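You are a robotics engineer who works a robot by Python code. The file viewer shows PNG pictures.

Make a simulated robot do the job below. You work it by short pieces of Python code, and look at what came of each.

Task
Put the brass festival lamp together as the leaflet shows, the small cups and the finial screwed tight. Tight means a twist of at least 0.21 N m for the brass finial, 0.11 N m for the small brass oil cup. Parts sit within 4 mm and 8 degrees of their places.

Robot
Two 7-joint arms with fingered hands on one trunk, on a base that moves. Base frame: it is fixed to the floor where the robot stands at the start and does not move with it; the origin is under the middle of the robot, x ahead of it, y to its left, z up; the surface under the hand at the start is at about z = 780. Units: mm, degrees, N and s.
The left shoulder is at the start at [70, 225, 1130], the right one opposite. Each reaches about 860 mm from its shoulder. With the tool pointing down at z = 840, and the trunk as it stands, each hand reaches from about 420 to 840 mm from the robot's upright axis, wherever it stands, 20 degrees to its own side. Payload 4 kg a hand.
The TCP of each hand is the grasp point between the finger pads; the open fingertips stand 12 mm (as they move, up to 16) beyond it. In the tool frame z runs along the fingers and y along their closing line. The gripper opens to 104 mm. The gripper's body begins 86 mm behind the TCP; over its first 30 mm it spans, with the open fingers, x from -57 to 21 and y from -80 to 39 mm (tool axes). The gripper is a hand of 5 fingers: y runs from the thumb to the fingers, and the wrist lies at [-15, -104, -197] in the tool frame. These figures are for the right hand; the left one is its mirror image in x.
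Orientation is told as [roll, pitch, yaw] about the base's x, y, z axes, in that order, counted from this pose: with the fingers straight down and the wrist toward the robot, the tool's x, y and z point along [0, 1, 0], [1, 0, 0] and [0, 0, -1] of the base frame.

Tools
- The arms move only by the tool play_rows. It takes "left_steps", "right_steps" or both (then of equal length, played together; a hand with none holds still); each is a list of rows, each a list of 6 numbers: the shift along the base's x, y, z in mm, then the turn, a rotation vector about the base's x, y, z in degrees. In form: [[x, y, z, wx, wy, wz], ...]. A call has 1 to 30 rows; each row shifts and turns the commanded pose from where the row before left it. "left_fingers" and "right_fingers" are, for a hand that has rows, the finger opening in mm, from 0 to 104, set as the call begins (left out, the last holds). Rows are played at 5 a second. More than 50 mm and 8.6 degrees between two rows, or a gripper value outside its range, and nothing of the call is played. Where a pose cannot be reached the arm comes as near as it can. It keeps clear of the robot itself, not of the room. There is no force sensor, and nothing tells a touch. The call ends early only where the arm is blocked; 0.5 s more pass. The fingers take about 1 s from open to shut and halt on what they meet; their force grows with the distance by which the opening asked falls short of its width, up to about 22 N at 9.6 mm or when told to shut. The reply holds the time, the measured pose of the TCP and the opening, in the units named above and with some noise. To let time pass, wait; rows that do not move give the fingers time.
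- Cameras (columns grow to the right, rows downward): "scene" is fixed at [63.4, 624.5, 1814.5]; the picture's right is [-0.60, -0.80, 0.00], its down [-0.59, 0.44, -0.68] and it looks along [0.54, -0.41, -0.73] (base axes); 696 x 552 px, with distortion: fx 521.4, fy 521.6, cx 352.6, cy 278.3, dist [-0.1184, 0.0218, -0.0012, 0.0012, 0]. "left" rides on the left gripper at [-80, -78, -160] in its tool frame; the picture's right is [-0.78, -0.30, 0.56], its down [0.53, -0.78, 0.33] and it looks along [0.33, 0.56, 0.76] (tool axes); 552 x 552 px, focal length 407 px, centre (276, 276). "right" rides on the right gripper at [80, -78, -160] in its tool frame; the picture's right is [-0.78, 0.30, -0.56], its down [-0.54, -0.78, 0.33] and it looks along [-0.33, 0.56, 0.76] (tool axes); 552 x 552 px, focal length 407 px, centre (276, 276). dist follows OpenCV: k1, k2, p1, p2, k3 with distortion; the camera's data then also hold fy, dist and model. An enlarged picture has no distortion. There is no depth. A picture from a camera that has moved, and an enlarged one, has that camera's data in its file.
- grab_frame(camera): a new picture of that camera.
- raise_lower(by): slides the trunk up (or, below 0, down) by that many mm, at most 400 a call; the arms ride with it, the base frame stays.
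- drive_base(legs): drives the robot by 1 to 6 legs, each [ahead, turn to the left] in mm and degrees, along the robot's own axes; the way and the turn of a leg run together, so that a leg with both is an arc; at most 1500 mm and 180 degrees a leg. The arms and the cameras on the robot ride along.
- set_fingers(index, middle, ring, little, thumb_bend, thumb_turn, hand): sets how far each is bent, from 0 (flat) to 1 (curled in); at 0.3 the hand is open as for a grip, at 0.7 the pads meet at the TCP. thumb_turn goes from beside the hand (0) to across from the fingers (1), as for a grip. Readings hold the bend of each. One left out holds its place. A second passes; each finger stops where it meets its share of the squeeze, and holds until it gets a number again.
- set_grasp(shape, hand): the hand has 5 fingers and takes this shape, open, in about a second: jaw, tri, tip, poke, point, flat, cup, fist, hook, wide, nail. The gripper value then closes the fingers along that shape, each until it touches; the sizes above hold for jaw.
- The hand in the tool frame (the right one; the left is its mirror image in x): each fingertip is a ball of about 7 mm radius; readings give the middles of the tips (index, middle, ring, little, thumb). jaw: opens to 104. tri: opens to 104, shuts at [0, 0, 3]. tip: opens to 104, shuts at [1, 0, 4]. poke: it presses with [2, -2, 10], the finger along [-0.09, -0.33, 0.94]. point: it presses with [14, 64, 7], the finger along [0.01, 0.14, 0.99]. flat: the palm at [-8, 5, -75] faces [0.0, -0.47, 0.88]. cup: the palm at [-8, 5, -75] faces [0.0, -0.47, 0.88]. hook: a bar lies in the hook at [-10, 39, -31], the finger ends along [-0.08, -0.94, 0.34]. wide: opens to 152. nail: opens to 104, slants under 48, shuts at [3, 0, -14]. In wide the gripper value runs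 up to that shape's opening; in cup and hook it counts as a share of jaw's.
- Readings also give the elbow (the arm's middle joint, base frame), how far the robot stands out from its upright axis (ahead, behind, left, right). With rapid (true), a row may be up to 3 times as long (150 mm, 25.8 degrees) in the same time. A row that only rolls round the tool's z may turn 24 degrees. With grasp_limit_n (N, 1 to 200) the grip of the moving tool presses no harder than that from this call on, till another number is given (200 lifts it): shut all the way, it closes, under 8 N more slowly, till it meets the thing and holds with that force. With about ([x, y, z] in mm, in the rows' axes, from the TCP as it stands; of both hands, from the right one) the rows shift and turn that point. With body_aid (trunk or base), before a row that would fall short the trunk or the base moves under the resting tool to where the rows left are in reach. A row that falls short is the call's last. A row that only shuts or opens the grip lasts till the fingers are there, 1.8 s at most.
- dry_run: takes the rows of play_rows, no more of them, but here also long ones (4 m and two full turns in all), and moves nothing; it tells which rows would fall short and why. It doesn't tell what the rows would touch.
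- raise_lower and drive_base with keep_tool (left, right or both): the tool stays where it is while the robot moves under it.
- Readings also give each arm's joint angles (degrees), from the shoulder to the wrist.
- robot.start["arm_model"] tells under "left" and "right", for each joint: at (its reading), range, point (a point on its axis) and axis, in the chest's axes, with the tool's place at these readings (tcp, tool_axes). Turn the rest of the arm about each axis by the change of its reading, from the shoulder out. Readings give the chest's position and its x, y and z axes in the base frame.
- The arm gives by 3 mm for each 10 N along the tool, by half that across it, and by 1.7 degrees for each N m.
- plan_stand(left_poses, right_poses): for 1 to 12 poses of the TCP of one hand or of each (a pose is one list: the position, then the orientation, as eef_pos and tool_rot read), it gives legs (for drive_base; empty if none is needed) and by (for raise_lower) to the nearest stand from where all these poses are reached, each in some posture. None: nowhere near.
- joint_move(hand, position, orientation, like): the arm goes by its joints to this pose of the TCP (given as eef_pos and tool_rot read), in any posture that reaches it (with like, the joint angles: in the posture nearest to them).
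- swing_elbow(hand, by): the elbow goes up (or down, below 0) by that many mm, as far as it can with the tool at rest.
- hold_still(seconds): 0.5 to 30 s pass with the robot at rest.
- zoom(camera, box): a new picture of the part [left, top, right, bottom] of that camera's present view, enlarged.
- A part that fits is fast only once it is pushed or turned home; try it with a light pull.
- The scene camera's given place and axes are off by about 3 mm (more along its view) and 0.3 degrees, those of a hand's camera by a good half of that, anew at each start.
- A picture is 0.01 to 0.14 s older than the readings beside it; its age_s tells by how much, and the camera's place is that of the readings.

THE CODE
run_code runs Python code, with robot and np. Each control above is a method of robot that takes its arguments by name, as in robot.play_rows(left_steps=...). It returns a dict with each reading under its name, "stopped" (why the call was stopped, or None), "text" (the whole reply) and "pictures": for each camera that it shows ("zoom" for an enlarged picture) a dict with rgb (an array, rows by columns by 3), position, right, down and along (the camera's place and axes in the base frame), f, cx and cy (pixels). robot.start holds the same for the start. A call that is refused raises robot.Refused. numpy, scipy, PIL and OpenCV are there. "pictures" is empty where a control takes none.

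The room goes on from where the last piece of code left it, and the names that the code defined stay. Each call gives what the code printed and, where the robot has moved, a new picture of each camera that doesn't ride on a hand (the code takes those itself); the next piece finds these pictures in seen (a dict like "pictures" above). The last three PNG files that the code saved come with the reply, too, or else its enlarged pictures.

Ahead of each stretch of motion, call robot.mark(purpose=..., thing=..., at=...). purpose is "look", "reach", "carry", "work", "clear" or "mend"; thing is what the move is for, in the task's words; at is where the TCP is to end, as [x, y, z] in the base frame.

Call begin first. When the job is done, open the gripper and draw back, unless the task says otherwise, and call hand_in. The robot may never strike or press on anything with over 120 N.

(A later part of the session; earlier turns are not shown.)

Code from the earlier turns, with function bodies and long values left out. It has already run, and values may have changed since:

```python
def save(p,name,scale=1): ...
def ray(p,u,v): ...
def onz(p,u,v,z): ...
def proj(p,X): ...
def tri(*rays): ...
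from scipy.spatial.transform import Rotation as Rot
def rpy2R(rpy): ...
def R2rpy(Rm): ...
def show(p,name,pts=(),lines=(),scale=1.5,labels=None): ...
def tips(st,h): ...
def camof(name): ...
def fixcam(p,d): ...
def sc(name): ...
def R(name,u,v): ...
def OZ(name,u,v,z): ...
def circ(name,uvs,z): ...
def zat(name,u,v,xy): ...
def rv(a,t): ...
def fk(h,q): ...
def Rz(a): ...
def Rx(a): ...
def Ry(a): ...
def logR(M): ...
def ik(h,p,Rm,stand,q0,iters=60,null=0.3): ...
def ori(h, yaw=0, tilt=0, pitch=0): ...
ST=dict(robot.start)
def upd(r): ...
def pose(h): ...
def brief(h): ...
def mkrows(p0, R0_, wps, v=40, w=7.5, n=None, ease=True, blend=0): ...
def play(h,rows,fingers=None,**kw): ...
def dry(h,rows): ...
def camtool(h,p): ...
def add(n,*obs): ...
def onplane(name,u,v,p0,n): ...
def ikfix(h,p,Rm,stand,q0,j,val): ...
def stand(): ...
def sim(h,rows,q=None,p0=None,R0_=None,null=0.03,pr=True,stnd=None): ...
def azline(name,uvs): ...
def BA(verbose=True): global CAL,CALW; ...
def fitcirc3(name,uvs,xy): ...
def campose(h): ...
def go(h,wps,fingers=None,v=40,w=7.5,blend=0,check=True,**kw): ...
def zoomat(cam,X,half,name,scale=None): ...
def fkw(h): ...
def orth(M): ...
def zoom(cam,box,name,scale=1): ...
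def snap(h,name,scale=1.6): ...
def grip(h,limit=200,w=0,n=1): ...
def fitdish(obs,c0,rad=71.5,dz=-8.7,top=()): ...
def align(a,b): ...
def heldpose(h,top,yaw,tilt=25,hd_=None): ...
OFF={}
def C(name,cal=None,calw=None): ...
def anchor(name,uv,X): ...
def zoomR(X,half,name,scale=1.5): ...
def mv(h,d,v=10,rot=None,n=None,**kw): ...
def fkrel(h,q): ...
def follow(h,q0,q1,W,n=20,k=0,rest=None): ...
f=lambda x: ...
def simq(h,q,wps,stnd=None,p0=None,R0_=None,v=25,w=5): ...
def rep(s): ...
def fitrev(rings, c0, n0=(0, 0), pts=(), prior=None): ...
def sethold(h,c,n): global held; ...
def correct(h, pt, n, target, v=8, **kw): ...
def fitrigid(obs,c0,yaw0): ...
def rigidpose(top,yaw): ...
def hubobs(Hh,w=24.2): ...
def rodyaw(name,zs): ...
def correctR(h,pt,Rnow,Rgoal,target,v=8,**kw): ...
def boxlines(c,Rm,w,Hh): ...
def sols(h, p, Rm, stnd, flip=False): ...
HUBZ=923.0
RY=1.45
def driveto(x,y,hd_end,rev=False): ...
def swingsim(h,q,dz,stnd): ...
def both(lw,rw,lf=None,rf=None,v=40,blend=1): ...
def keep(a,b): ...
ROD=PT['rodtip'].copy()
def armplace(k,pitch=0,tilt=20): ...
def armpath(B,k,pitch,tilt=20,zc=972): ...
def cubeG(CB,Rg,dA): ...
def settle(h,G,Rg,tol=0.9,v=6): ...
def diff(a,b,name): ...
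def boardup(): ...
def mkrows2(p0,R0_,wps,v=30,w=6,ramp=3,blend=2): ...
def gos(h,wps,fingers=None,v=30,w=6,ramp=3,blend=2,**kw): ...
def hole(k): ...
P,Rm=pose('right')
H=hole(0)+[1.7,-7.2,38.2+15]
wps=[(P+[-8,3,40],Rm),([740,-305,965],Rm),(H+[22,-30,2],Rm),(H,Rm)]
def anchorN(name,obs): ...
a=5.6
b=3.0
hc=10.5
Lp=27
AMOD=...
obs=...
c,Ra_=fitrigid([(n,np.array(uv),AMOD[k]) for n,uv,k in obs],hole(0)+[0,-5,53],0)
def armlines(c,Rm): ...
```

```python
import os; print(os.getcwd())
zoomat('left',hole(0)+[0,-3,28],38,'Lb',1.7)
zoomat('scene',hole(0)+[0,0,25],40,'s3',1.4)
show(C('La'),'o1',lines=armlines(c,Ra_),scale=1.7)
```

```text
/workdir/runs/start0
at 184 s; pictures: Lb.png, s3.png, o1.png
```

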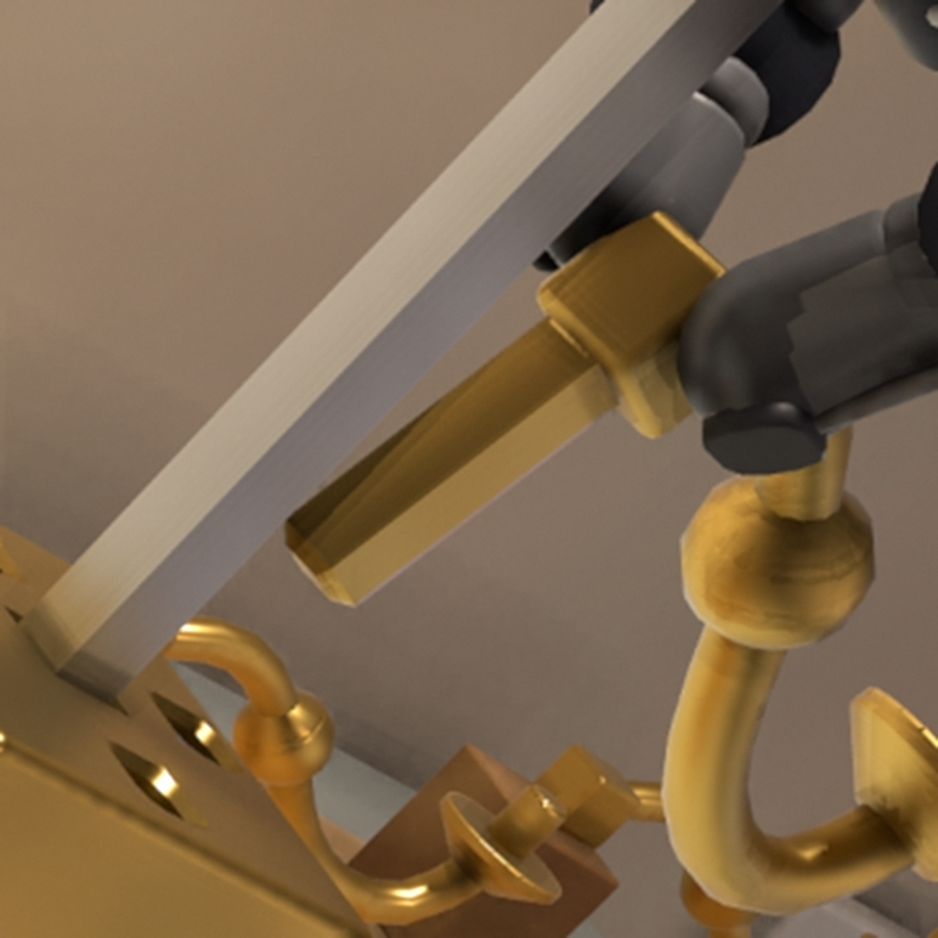

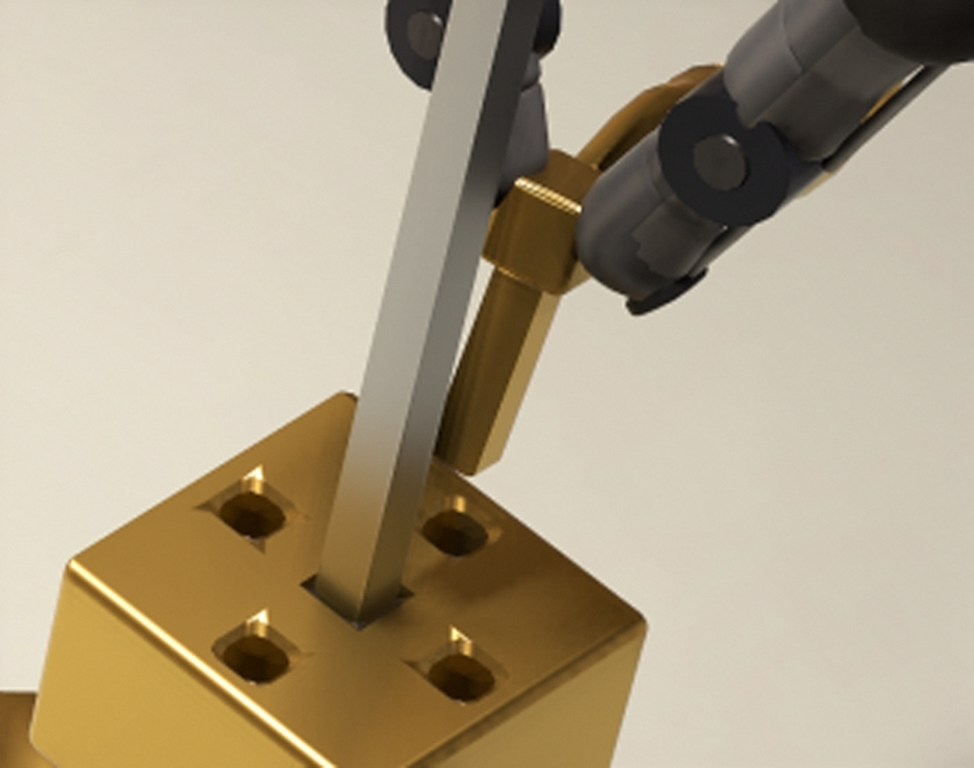

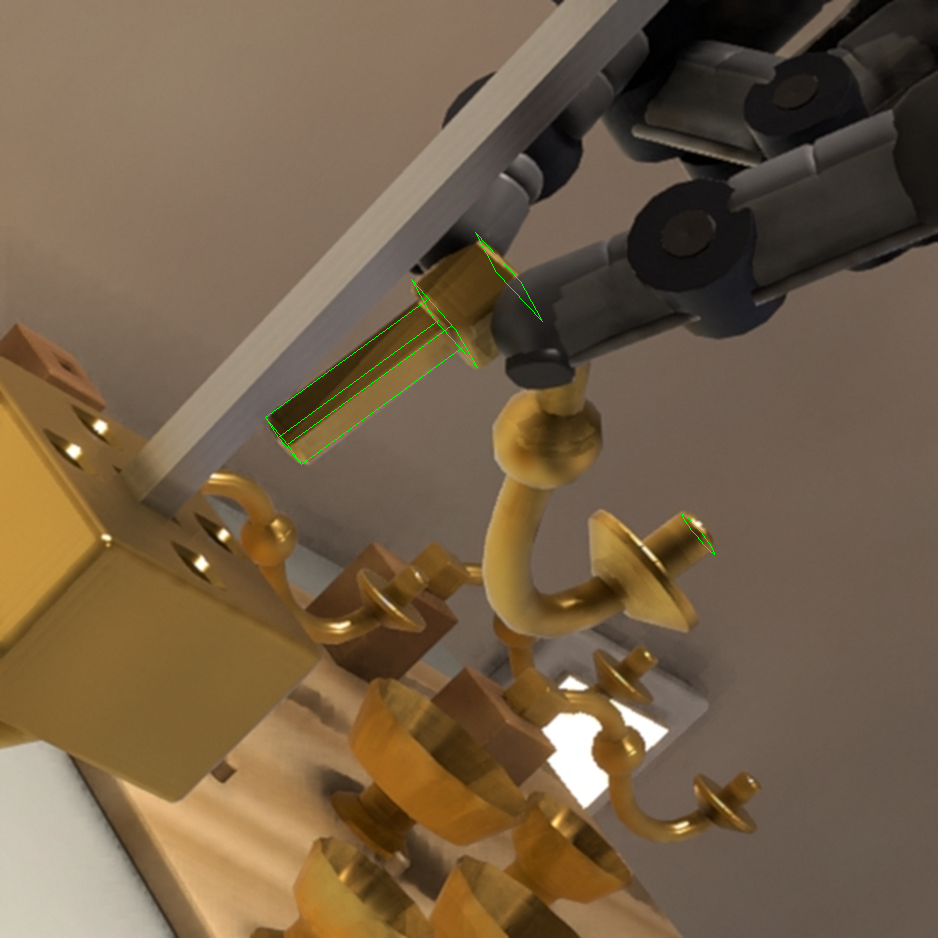

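```python
tip=c+Ra_@[0,0,-hc-Lp]+[-0.3,0.3,0]
robot.mark(purpose='carry',thing='arm',at=list(hole(0)+[2,-6,44]))
correctR('right',tip,Ra_,Rz(RY)@Rx(11),hole(0)+[0,0,4.5],v=6)
def look(k,dz=12):
    for n in('s3','Lb','Rb'): OFF.pop(n,None)
    zoomat('left',hole(k)+[0,0,dz+10],38,'Lb',1.7); zoomat('scene',hole(k)+[0,0,dz],40,'s3',1.4); zoomat('right',hole(k)+[0,0,dz],35,'Rb',1.6)
look(0)
```

```text
right t 185.5 [579.3, -142.5, 966.5] [10.8, 0.7, -7.9] w 6.0 q [72.4, 26.7, -89.3, 117.9, 38.6, -107.9, 130.9] el [637.2, -444.6, 1159.0]
at 185 s; pictures: scene, Lb.png, s3.png, Rb.png
```

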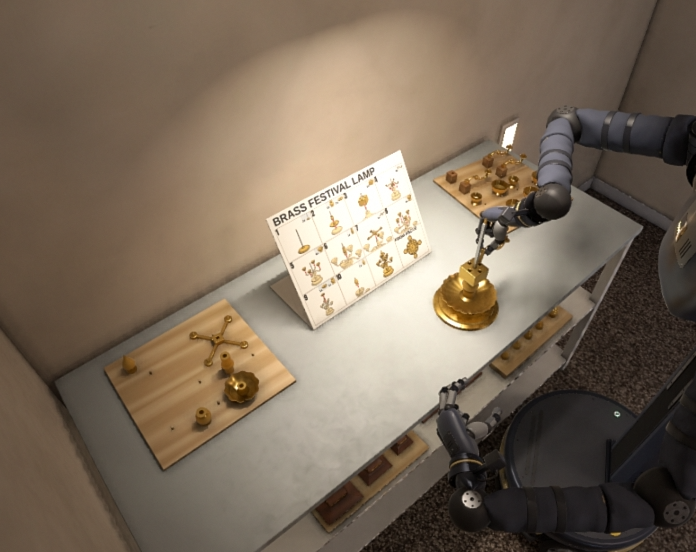

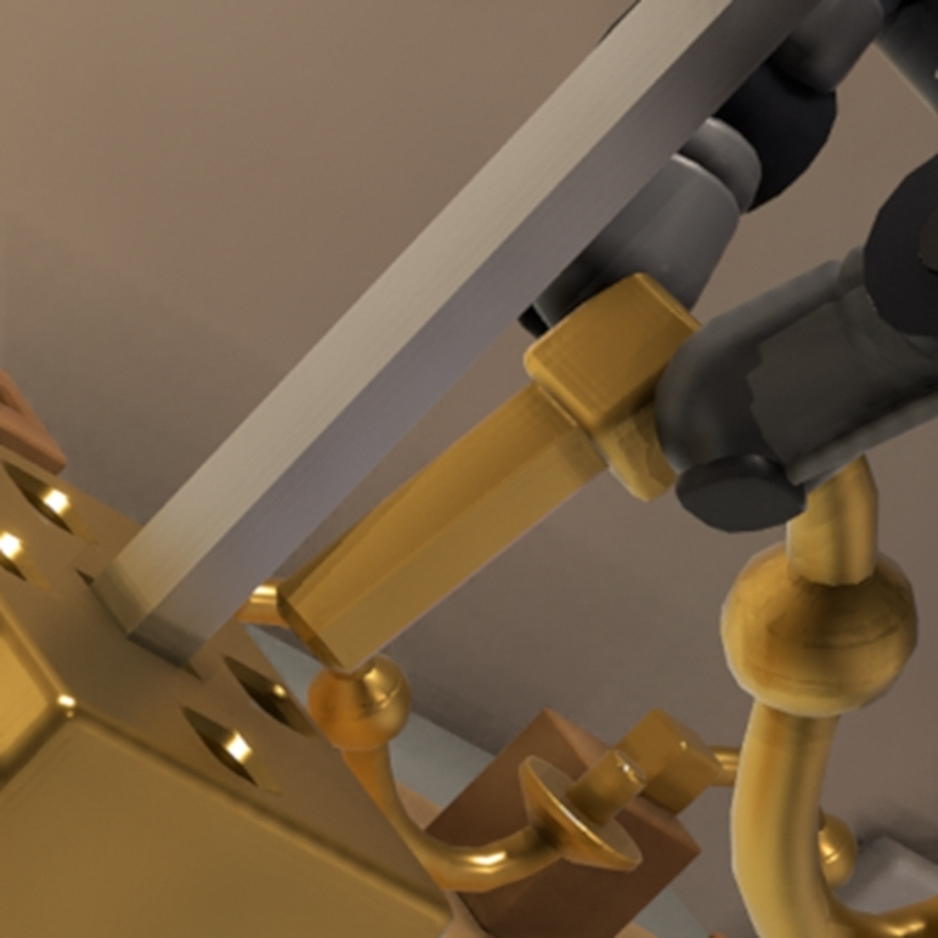

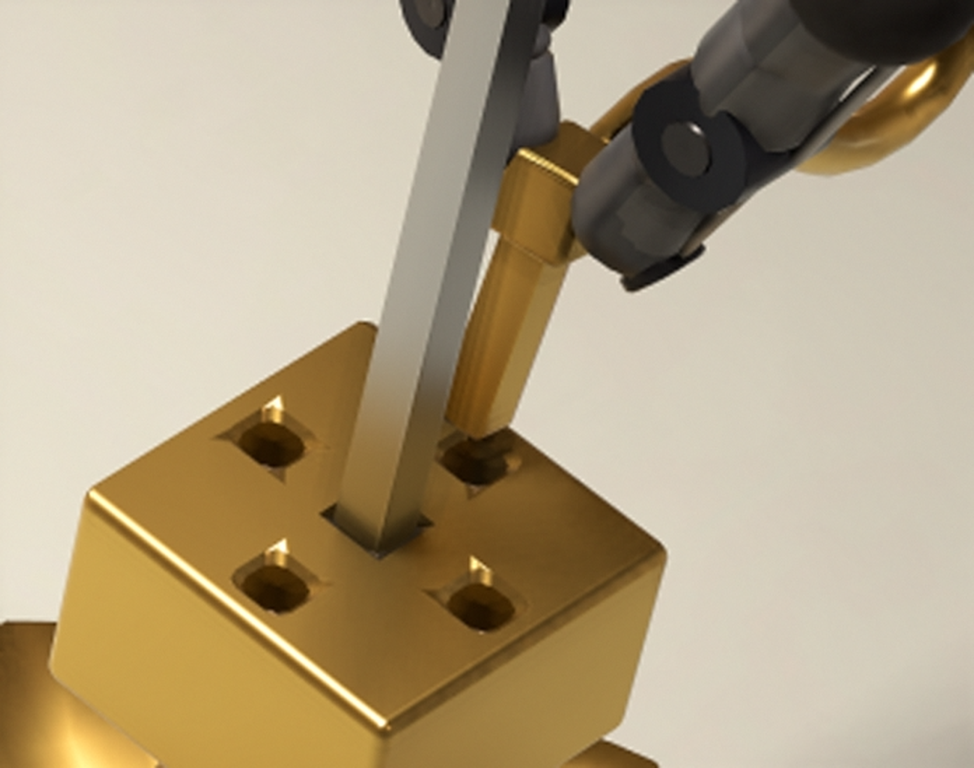

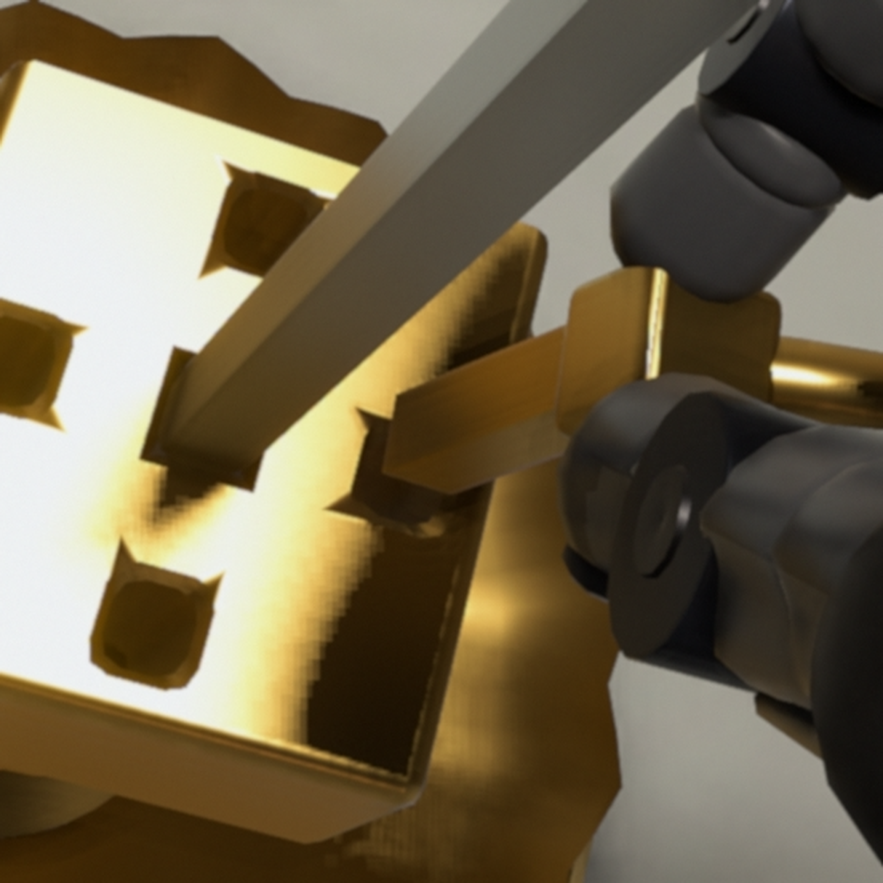

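```python
a=5.3
AMOD.update({'t++':(a,a,-0.2),'t-+':(-a,a,-0.2),'t+-':(a,-a,-0.2),'t--':(-a,-a,-0.2),'b++':(a,a,-hc+.2),'b-+':(-a,a,-hc+.2),'b--':(-a,-a,-hc+.2),'b+-':(a,-a,-hc+.2)})
def armfit(obs,k,z=40):
    c,Rm=fitrigid([(n,np.array(uv),AMOD[kk]) for n,uv,kk in obs],hole(k)+[0,0,z],90*k)
    tip=c+Rm@[0,0,-hc-Lp]; Rk=Rz(RY+90*k)
    print('top rel',(Rk.T@(c-hole(k))).round(1),'tip rel',(Rk.T@(tip-hole(k))).round(1),'rpy rel',Rot.from_matrix(Rk.T@Rm).as_euler('xyz',degrees=True).round(1)); return c,Rm,tip
anchorN('s3',[((477,458),hole(0)),((271,440),hole(1)),((274,587),hole(2)),((480,601),hole(3))])
anchorN('Lb',[((268,697),hole(0)),((46,495),hole(1)),((226,750),hole(3))])
anchorN('Rb',[((154,628),hole(3)),((265,225),hole(1))])
obs=[('s3',(476,439),'p-+'),('s3',(508,424),'p--'),('s3',(560,266),'b-+'),('s3',(517,148),'t++'),('s3',(568,121),'t+-'),
('Lb',(278,592),'p++'),('Lb',(314,635),'p-+'),('Lb',(349,671),'p--'),('Lb',(524,360),'b++'),('Lb',(590,428),'b-+'),('Lb',(648,501),'b--'),('Lb',(642,273),'t++'),
('Rb',(399,395),'p++'),('Rb',(381,473),'p-+'),('Rb',(452,492),'p--'),('Rb',(663,268),'t++'),('Rb',(778,297),'t+-')]
c,Ra_,tip=armfit(obs,0)
zoomat('left',hole(0)+[0,-30,25],70,'La',1.7); OFF['La']=OFF['Lb']
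show(C('La'),'o1',lines=armlines(c,Ra_),scale=1.7); show(C('Rb'),'o2',lines=armlines(c,Ra_),scale=1.6)
```

```text
s3 off [ 0.1 -0.1  0.2] spread 0.4
Lb off [1.4 0.7 2.2] spread 0.4
Rb off [1.3 1.6 0.1] spread 0.3
at [ 578.73 -142.54  964.5 ] rpy [16.81  1.2   5.23] res [ 0.3  0.1 -0.2  0.4  0.1 -0.1  0.   0.1 -0.1  0.7 -0.3  0.1 -0.1  0.2 -0.9  0.3  0.5 -0.9  1.1 -0.2 -0.1 -0.4 -0.5 -0.3  0.2  0.4  0.8 -0.1 -0.1 -0.1  0.3
 -0.4 -0.   0.6]
top rel [  2.6 -10.6  41.5] tip rel [1.1 0.1 5.6] rpy rel [16.8  1.2  3.8]
at 185 s; pictures: La.png, o1.png, o2.png
```

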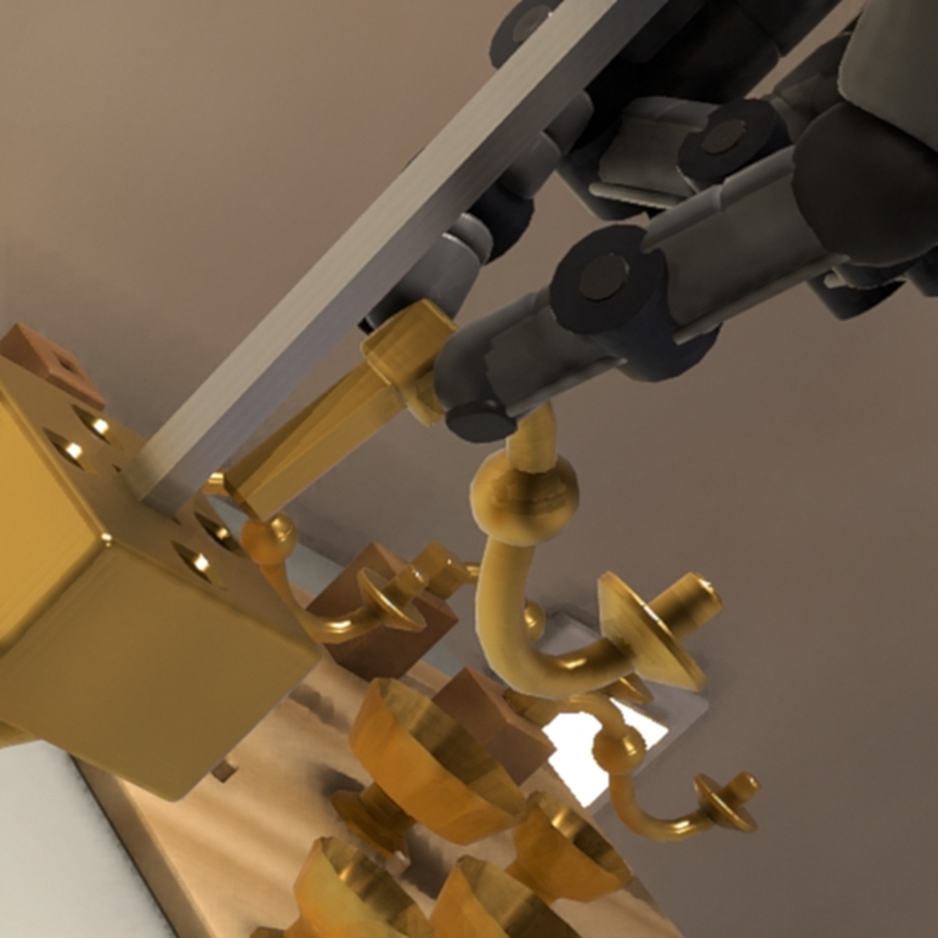

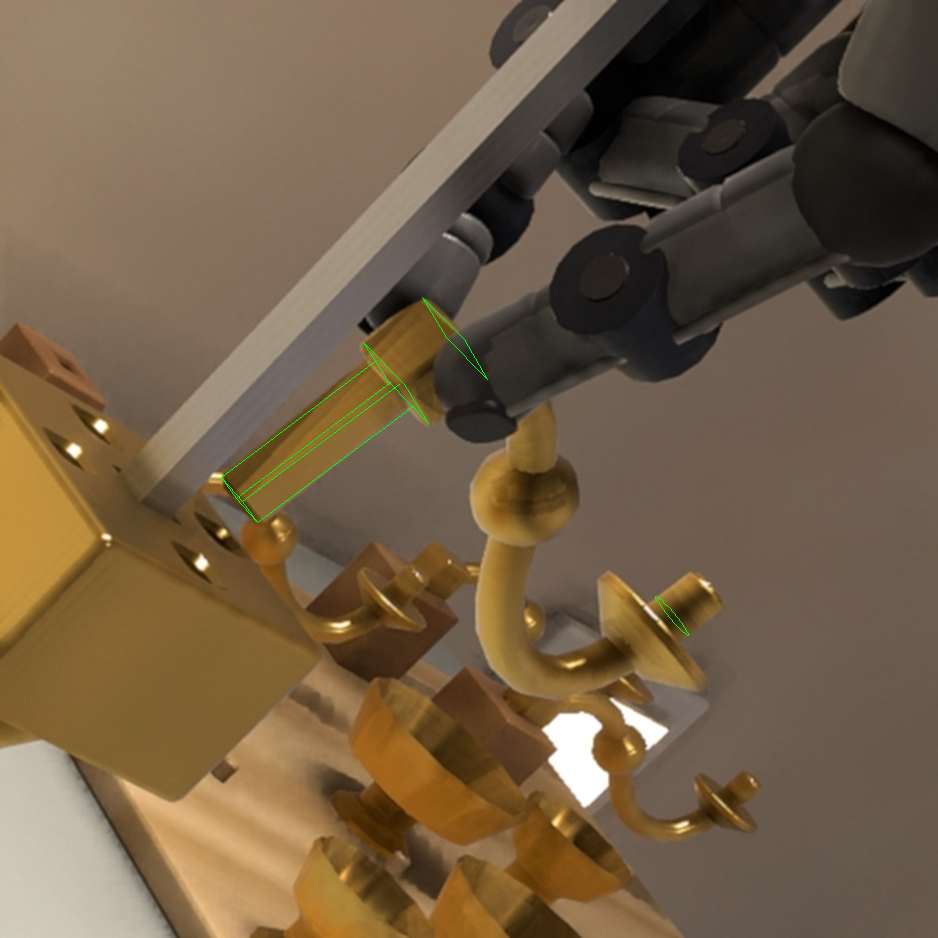

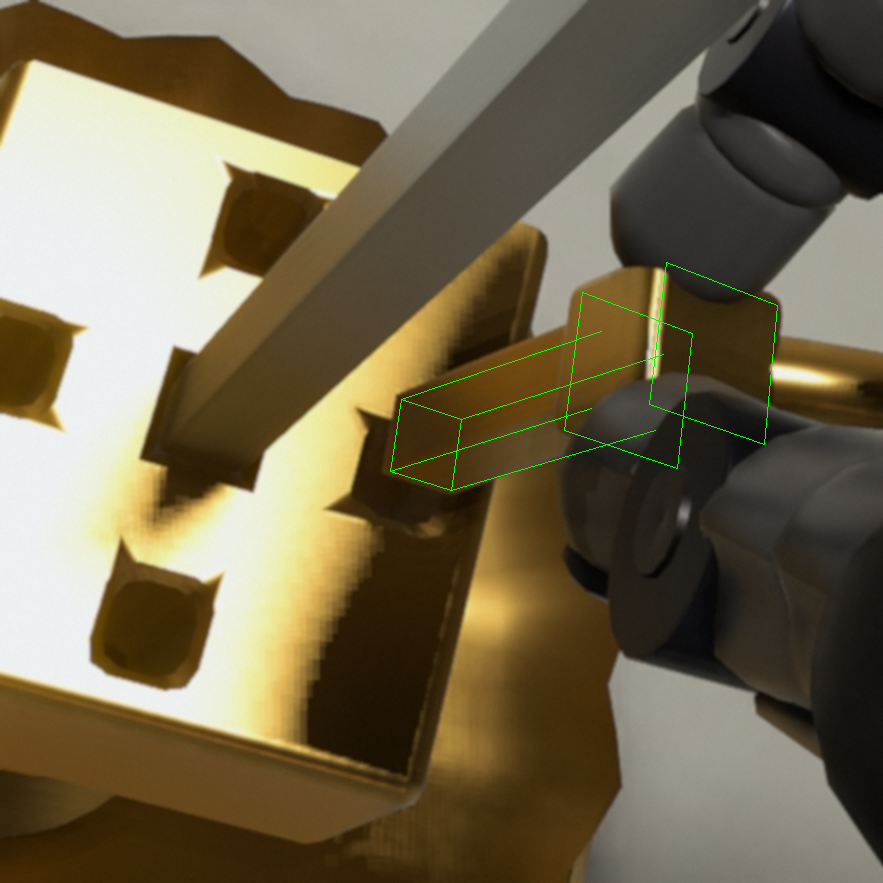

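```python
AMOD['cup']=(0,-90.5,10)
robot.mark(purpose='work',thing='arm into hub',at=list(hole(0)+[1,-10,35]))
correctR('right',tip,Rz(2),np.eye(3),hole(0)+[0,0.4,-3.2],v=4)
look(0)
```

```text
right t 186.4 [579.4, -142.6, 960.6] [10.9, 0.7, -9.4] w 6.4 q [71.4, 25.9, -89.5, 116.9, 37.9, -108.6, 132.3] el [632.7, -441.9, 1152.0]
at 186 s; pictures: scene, Lb.png, s3.png, Rb.png
```

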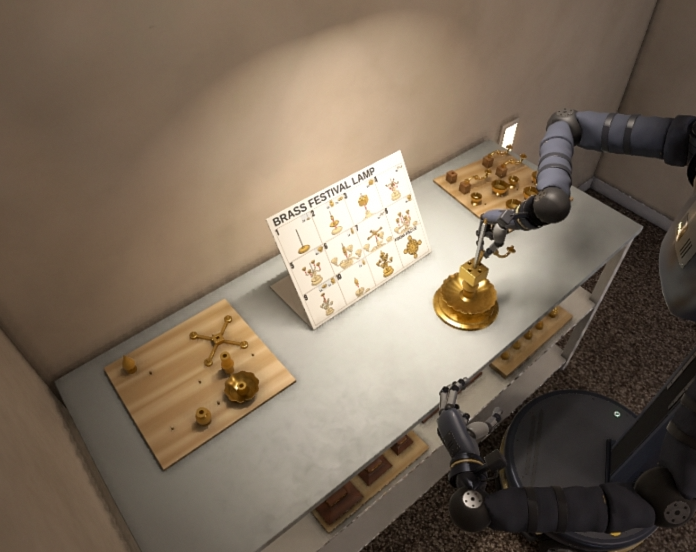

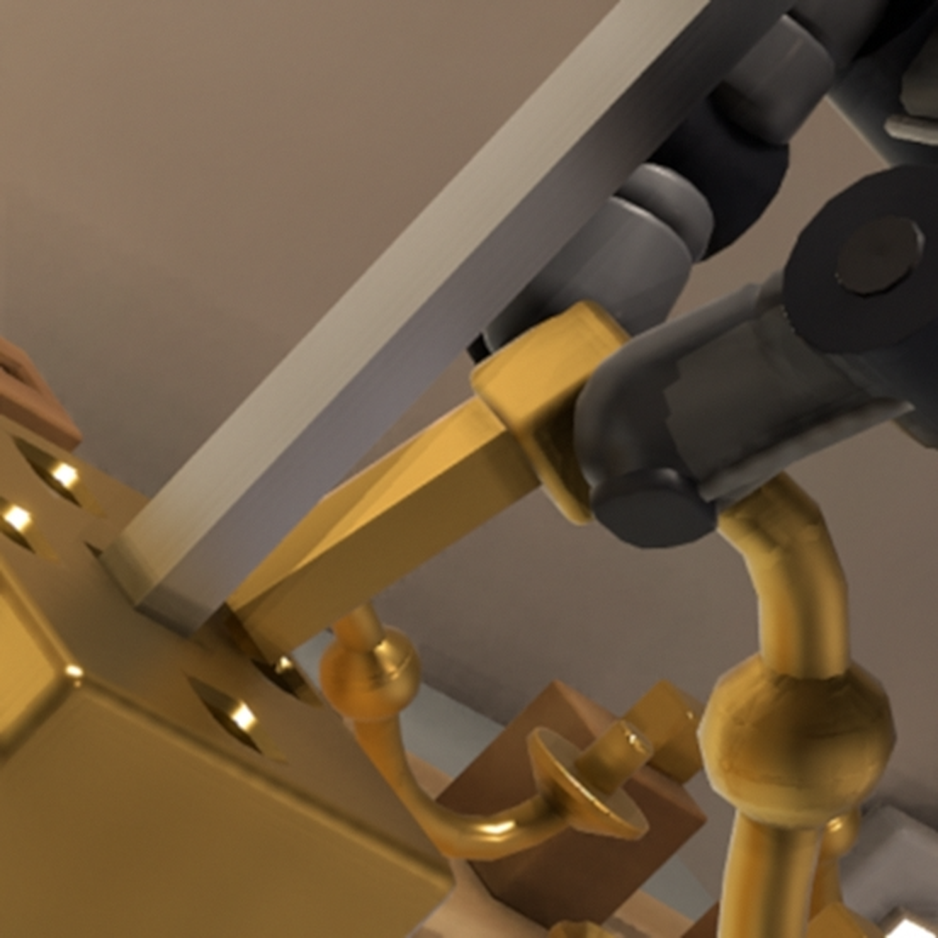

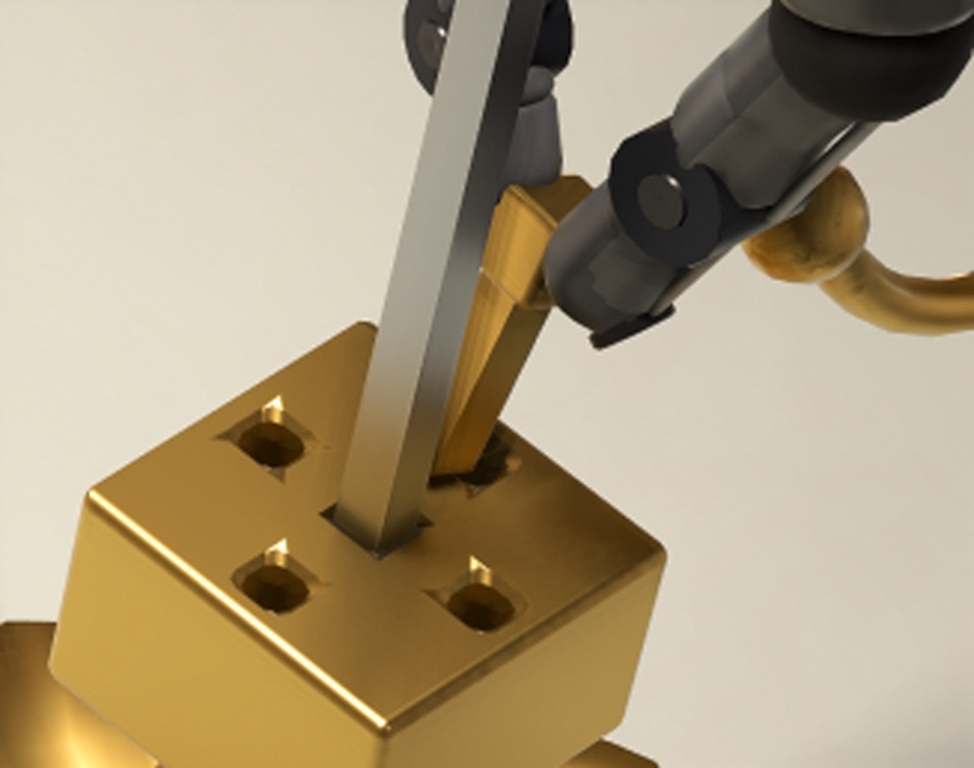

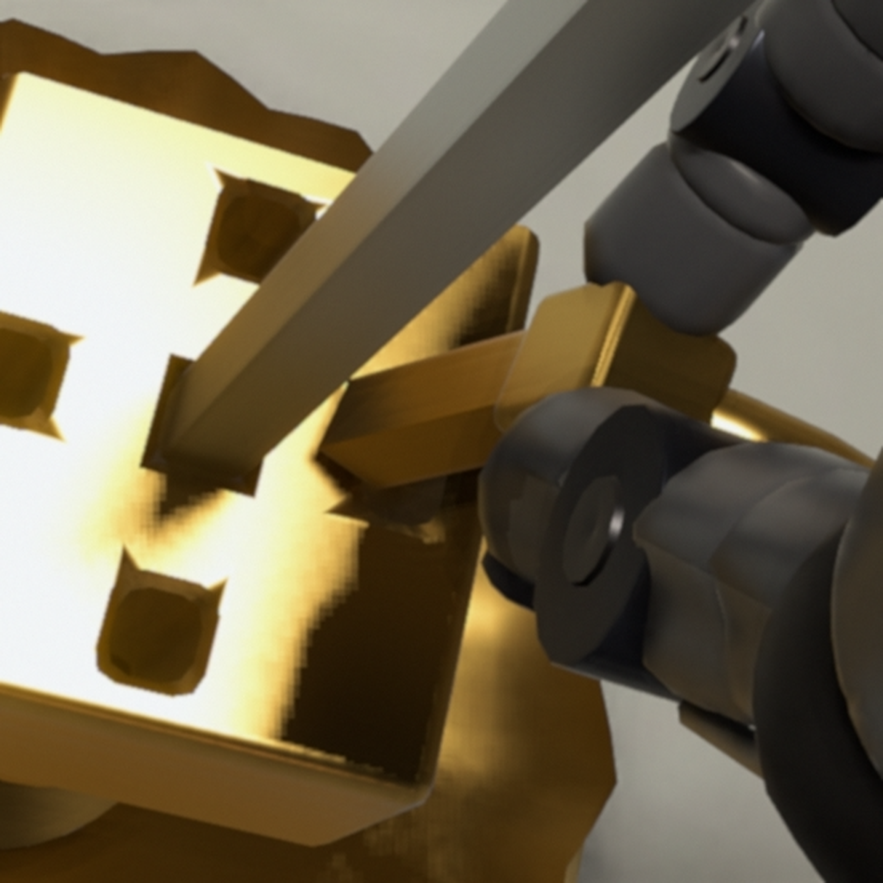

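```python
anchorN('s3',[((271,440),hole(1)),((274,587),hole(2)),((480,601),hole(3))])
anchorN('Lb',[((54,470),hole(1)),((234,718),hole(3))])
anchorN('Rb',[((160,634),hole(3)),((259,233),hole(1))])
obs=[('s3',(432,474),'p-+'),('s3',(470,473),'p--'),('s3',(524,308),'b-+'),('s3',(481,269),'b++'),('s3',(513,185),'t++'),('s3',(582,176),'t+-'),
('Lb',(233,612),'p-+'),('Lb',(277,654),'p--'),('Lb',(471,378),'b++'),('Lb',(519,424),'b-+'),('Lb',(578,523),'b--'),('Lb',(586,300),'t++'),
('Rb',(352,380),'p++'),('Rb',(323,448),'p-+'),('Rb',(380,489),'p--'),('Rb',(630,285),'t++'),('Rb',(735,345),'t+-')]
c,Ra_,tip=armfit(obs,0)
zoomat('left',hole(0)+[0,-40,15],80,'La',1.7); OFF['La']=OFF['Lb']
zoomat('scene',hole(0)+[0,-40,15],70,'s2',1.4); OFF['s2']=OFF['s3']
show(C('La'),'o1',lines=armlines(c,Ra_),scale=1.7); show(C('s2'),'o3',lines=armlines(c,Ra_),scale=1.4); show(C('Rb'),'o2',lines=armlines(c,Ra_),scale=1.6)
print(ST['right_fingertips'],ST['right_bend'])
```

```text
s3 off [ 0.  -0.3  0.2] spread 0.3
Lb off [1.4 0.6 2.5] spread 0.2
Rb off [ 0.   1.9 -0.3] spread 0.2
at [ 576.64 -140.59  958.94] rpy [ 19.82   1.66 -10.35] res [-0.   0.3 -0.3  0.   0.4  0.1 -0.9 -1.8 -0.4  0.1 -0.9  0.7 -0.2  0.4 -1.3  1.   0.6 -1.   0.6  0.2  0.2 -0.5  0.3 -0.2  0.2  0.6  0.3  0.3 -0.  -0.1  0.4
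  0.1 -0.2  1.2]
top rel [ 0.5 -8.6 35.9] tip rel [2.1 4.  0.7] rpy rel [ 19.8   1.7 -11.8]
[[0.9, 9.1, 3.9], [-8.8, -1.5, -59.0], [-24.5, -3.8, -64.8], [-37.0, -5.2, -70.7], [0.5, -10.8, 3.0]] [0.68, 1.0, 1.0, 1.0, 0.66, 1.0]
at 186 s; pictures: o1.png, o3.png, o2.png
```

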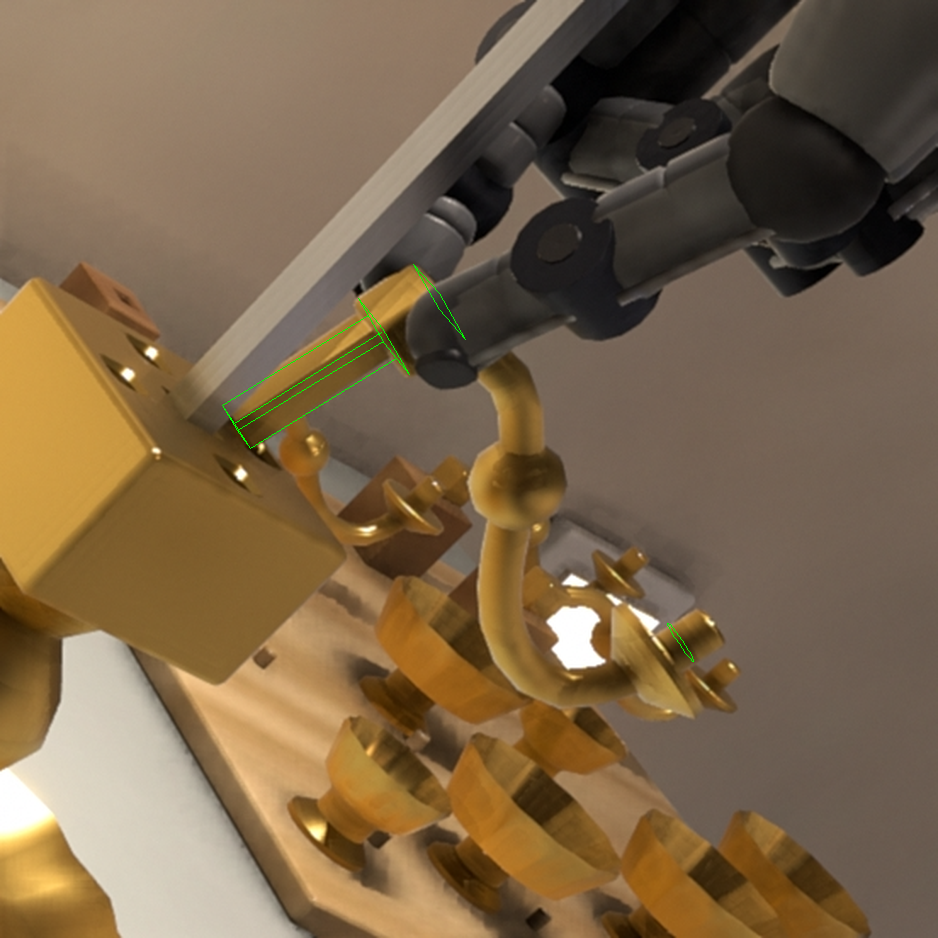

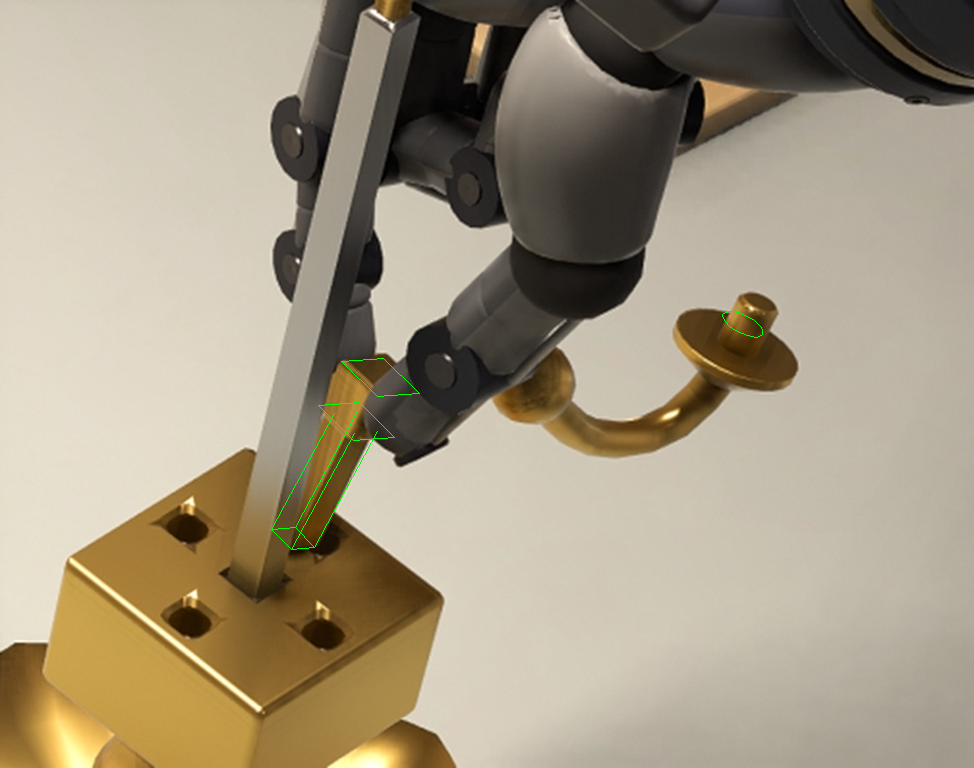

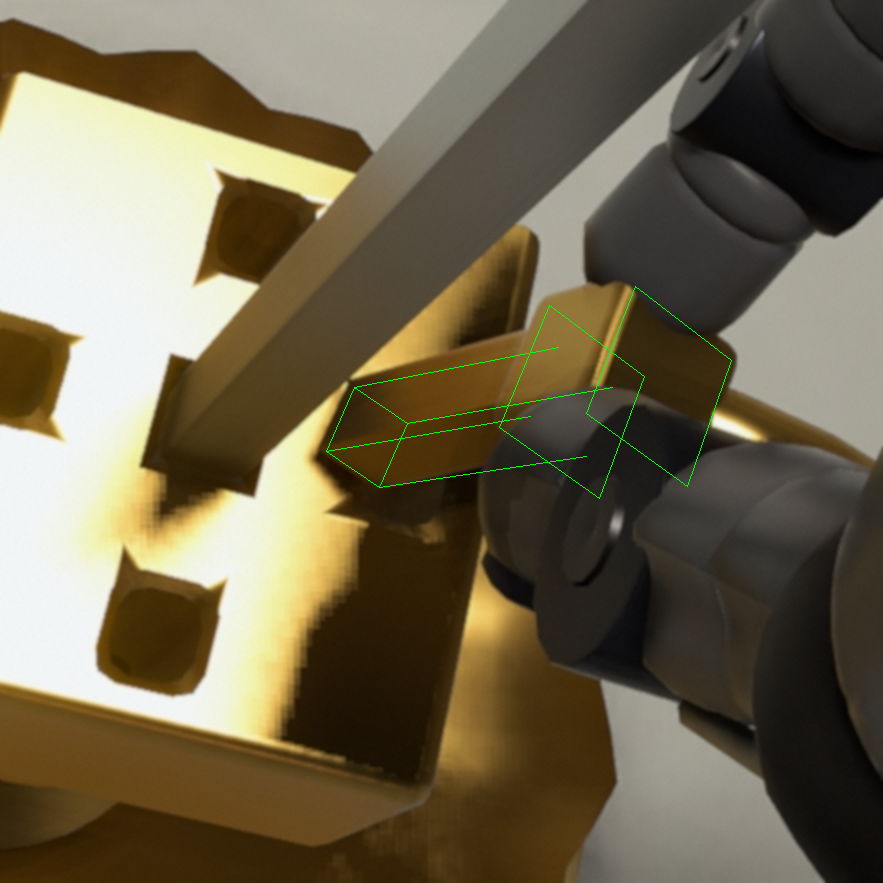

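```python
robot.mark(purpose='mend',thing='arm',at=list(hole(0)+[1,-13,41]))
play('right',[[0,0,3,0,0,0],[0,-1.5,2.5,0,0,3],[-0.5,-2,0,0,0,4]]); brief('right')
look(0)
```

```text
right t 187.5 [579.0, -144.1, 961.4] [10.8, 0.9, -2.5] w 6.4 q [73.5, 28.9, -91.1, 120.0, 37.9, -103.9, 127.7] el [639.3, -454.0, 1161.6]
at 187 s; pictures: scene, Lb.png, s3.png, Rb.png
```

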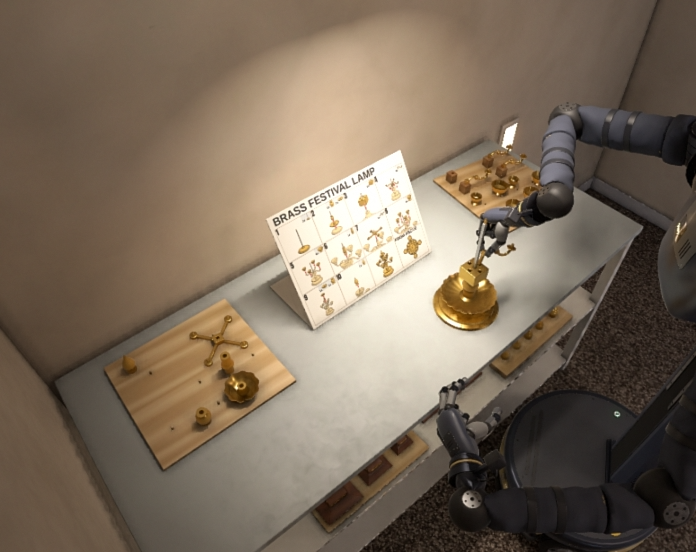

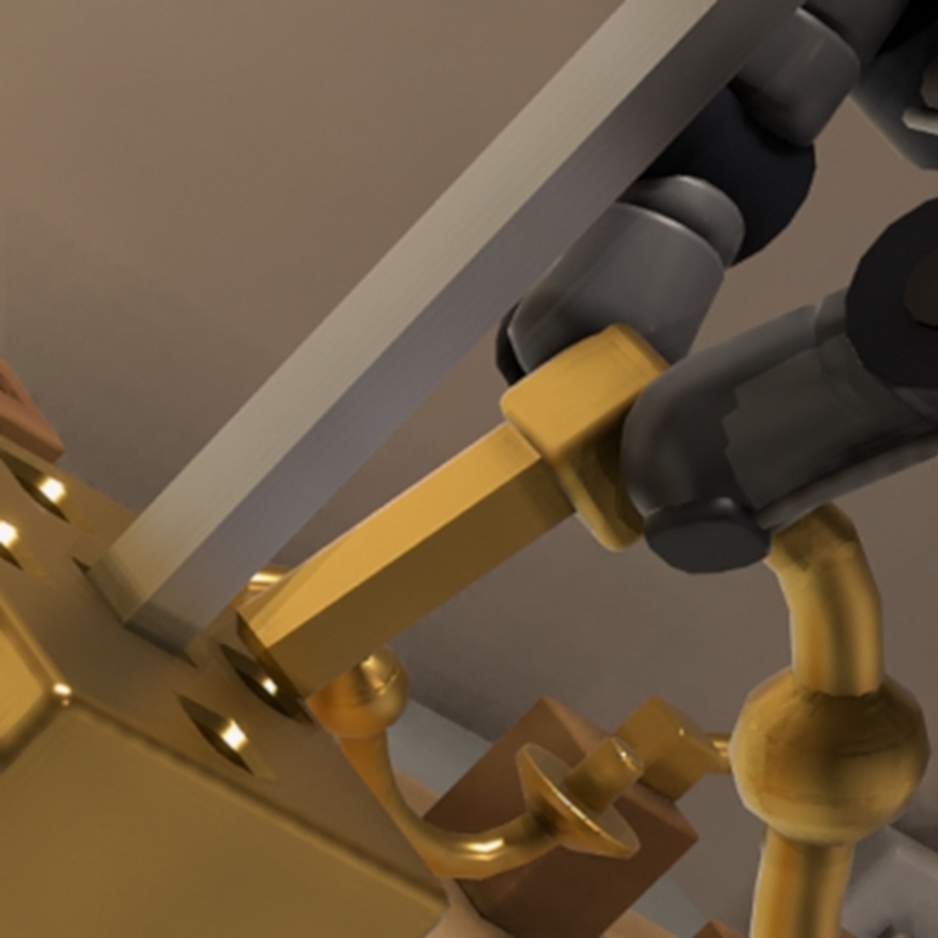

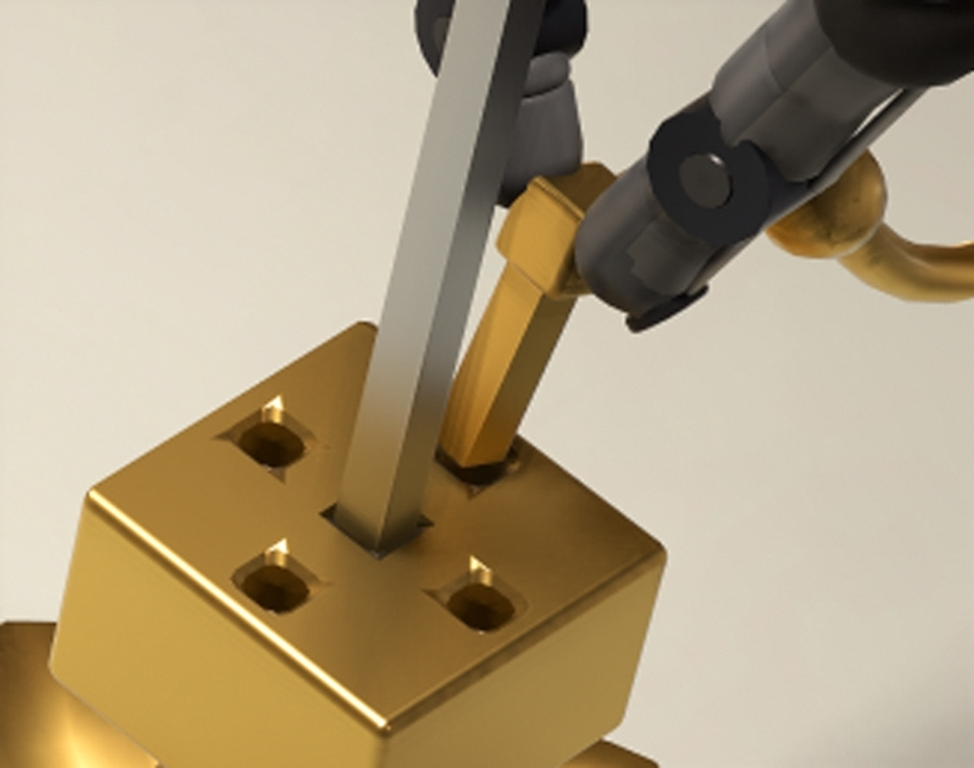

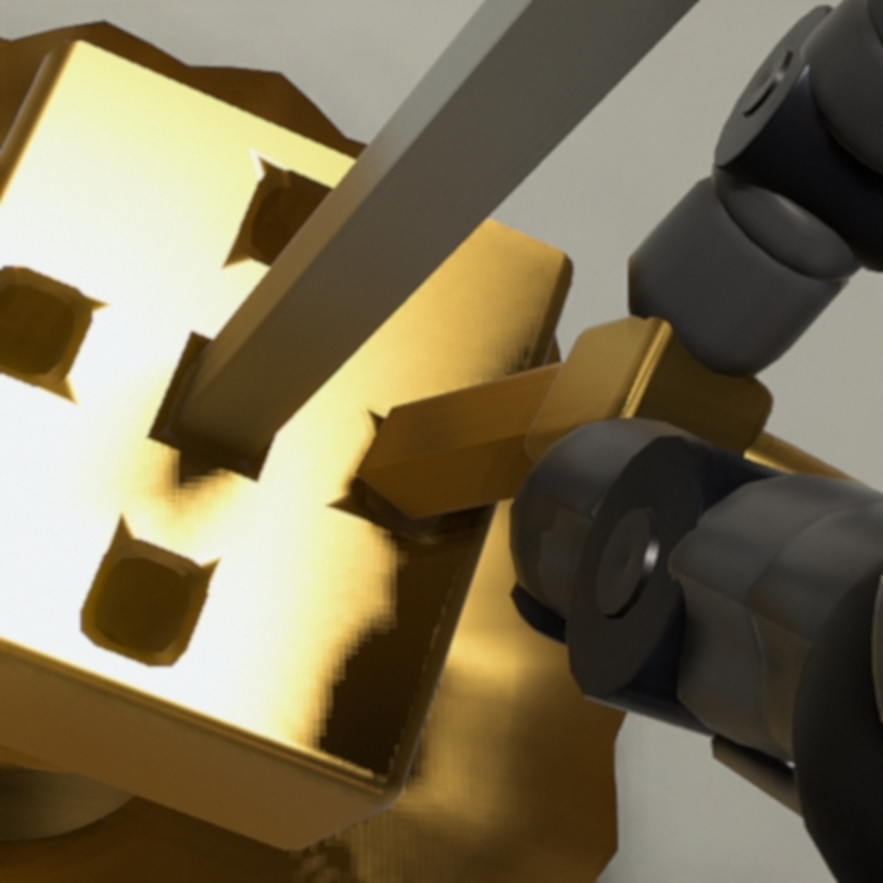

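```python
anchorN('s3',[((271,440),hole(1)),((274,587),hole(2)),((480,601),hole(3))])
anchorN('Lb',[((42,486),hole(1)),((223,736),hole(3))])
anchorN('Rb',[((146,603),hole(3)),((32,322),hole(2))])
obs=[('s3',(439,451),'p++'),('s3',(467,469),'p-+'),('s3',(504,459),'p--'),('s3',(551,299),'b-+'),('s3',(497,246),'b++'),('s3',(535,177),'t++'),('s3',(597,162),'t+-'),
('Lb',(239,614),'p++'),('Lb',(268,649),'p-+'),('Lb',(305,697),'p--'),('Lb',(500,403),'b++'),('Lb',(552,457),'b-+'),('Lb',(616,551),'b--'),('Lb',(619,323),'t++'),
('Rb',(391,408),'p++'),('Rb',(358,473),'p-+'),('Rb',(413,519),'p--'),('Rb',(669,321),'t++'),('Rb',(772,399),'t+-')]
c,Ra_,tip=armfit(obs,0)
for n,o in [('p-+',[('s3',467,469),('Lb',268,649),('Rb',358,473)]),('p--',[('s3',504,459),('Lb',305,697),('Rb',413,519)]),('p++',[('s3',439,451),('Lb',239,614),('Rb',391,408)])]:
    X,r=tri(*[R(*x) for x in o]); print(n,(X-hole(0)).round(1),r)
print(OZ('Rb',369,410,HUBZ)-hole(0),OZ('Rb',329,505,HUBZ)-hole(0))
```

```text
s3 off [ 0.  -0.3  0.2] spread 0.3
Lb off [1.  0.  3.1] spread 0.2
Rb off [-0.3  0.3 -0.1] spread 0.3
at [ 575.8  -143.26  960.01] rpy [19.23  2.89 -7.96] res [-0.8 -1.2 -0.3  0.2 -0.5  0.9  0.5 -0.1  0.1  0.  -0.4 -0.1 -0.3  0.9 -0.2  0.3 -0.2  0.5 -0.7  0.5  0.6 -0.9  0.9 -0.2  0.  -0.6 -0.1 -0.3  0.3  0.8  0.3
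  0.5  0.   0.1  0.5 -0.3 -0.1  0.2]
top rel [ -0.4 -11.3  37. ] tip rel [-0.1  1.2  1.6] rpy rel [19.2  2.9 -9.4]
p-+ [-2.8  4.8  3.4] [0.31, 0.09, 0.31]
p-- [-3.8 -1.1  1.8] [0.31, 0.17, 0.2]
p++ [2.7 4.2 2.8] [1.12, 0.19, 0.98]
[3.83 5.42 0.  ] [-4.85  5.69  0.  ]
at 187 s; pictures: none, as the robot has not moved
```

```python
robot.mark(purpose='work',thing='arm into hub',at=list(hole(0)+[3,-12,33]))
tip=hole(0)+[-0.3,1.3,2.0]
P,_=pose('right'); d=(tip+Rz(8)@(P-tip)-P)+[0,-0.6,0]; print(d)
play('right',[list(np.r_[d*0.5,0,0,4]),list(np.r_[d*0.5+[0,0,-0.5],0,0,4]),[0,0,-2.2,0,0,0],[0,0,-2.2,0,0,0]]); brief('right')
look(0)
```

```text
[1.83 0.   0.  ]
right t 188.7 [580.1, -144.2, 960.1] [10.9, 0.9, 5.2] w 6.9 q [73.8, 31.9, -92.0, 121.3, 36.2, -97.5, 120.9] el [643.4, -474.9, 1164.1]
at 189 s; pictures: scene, Lb.png, s3.png, Rb.png
```

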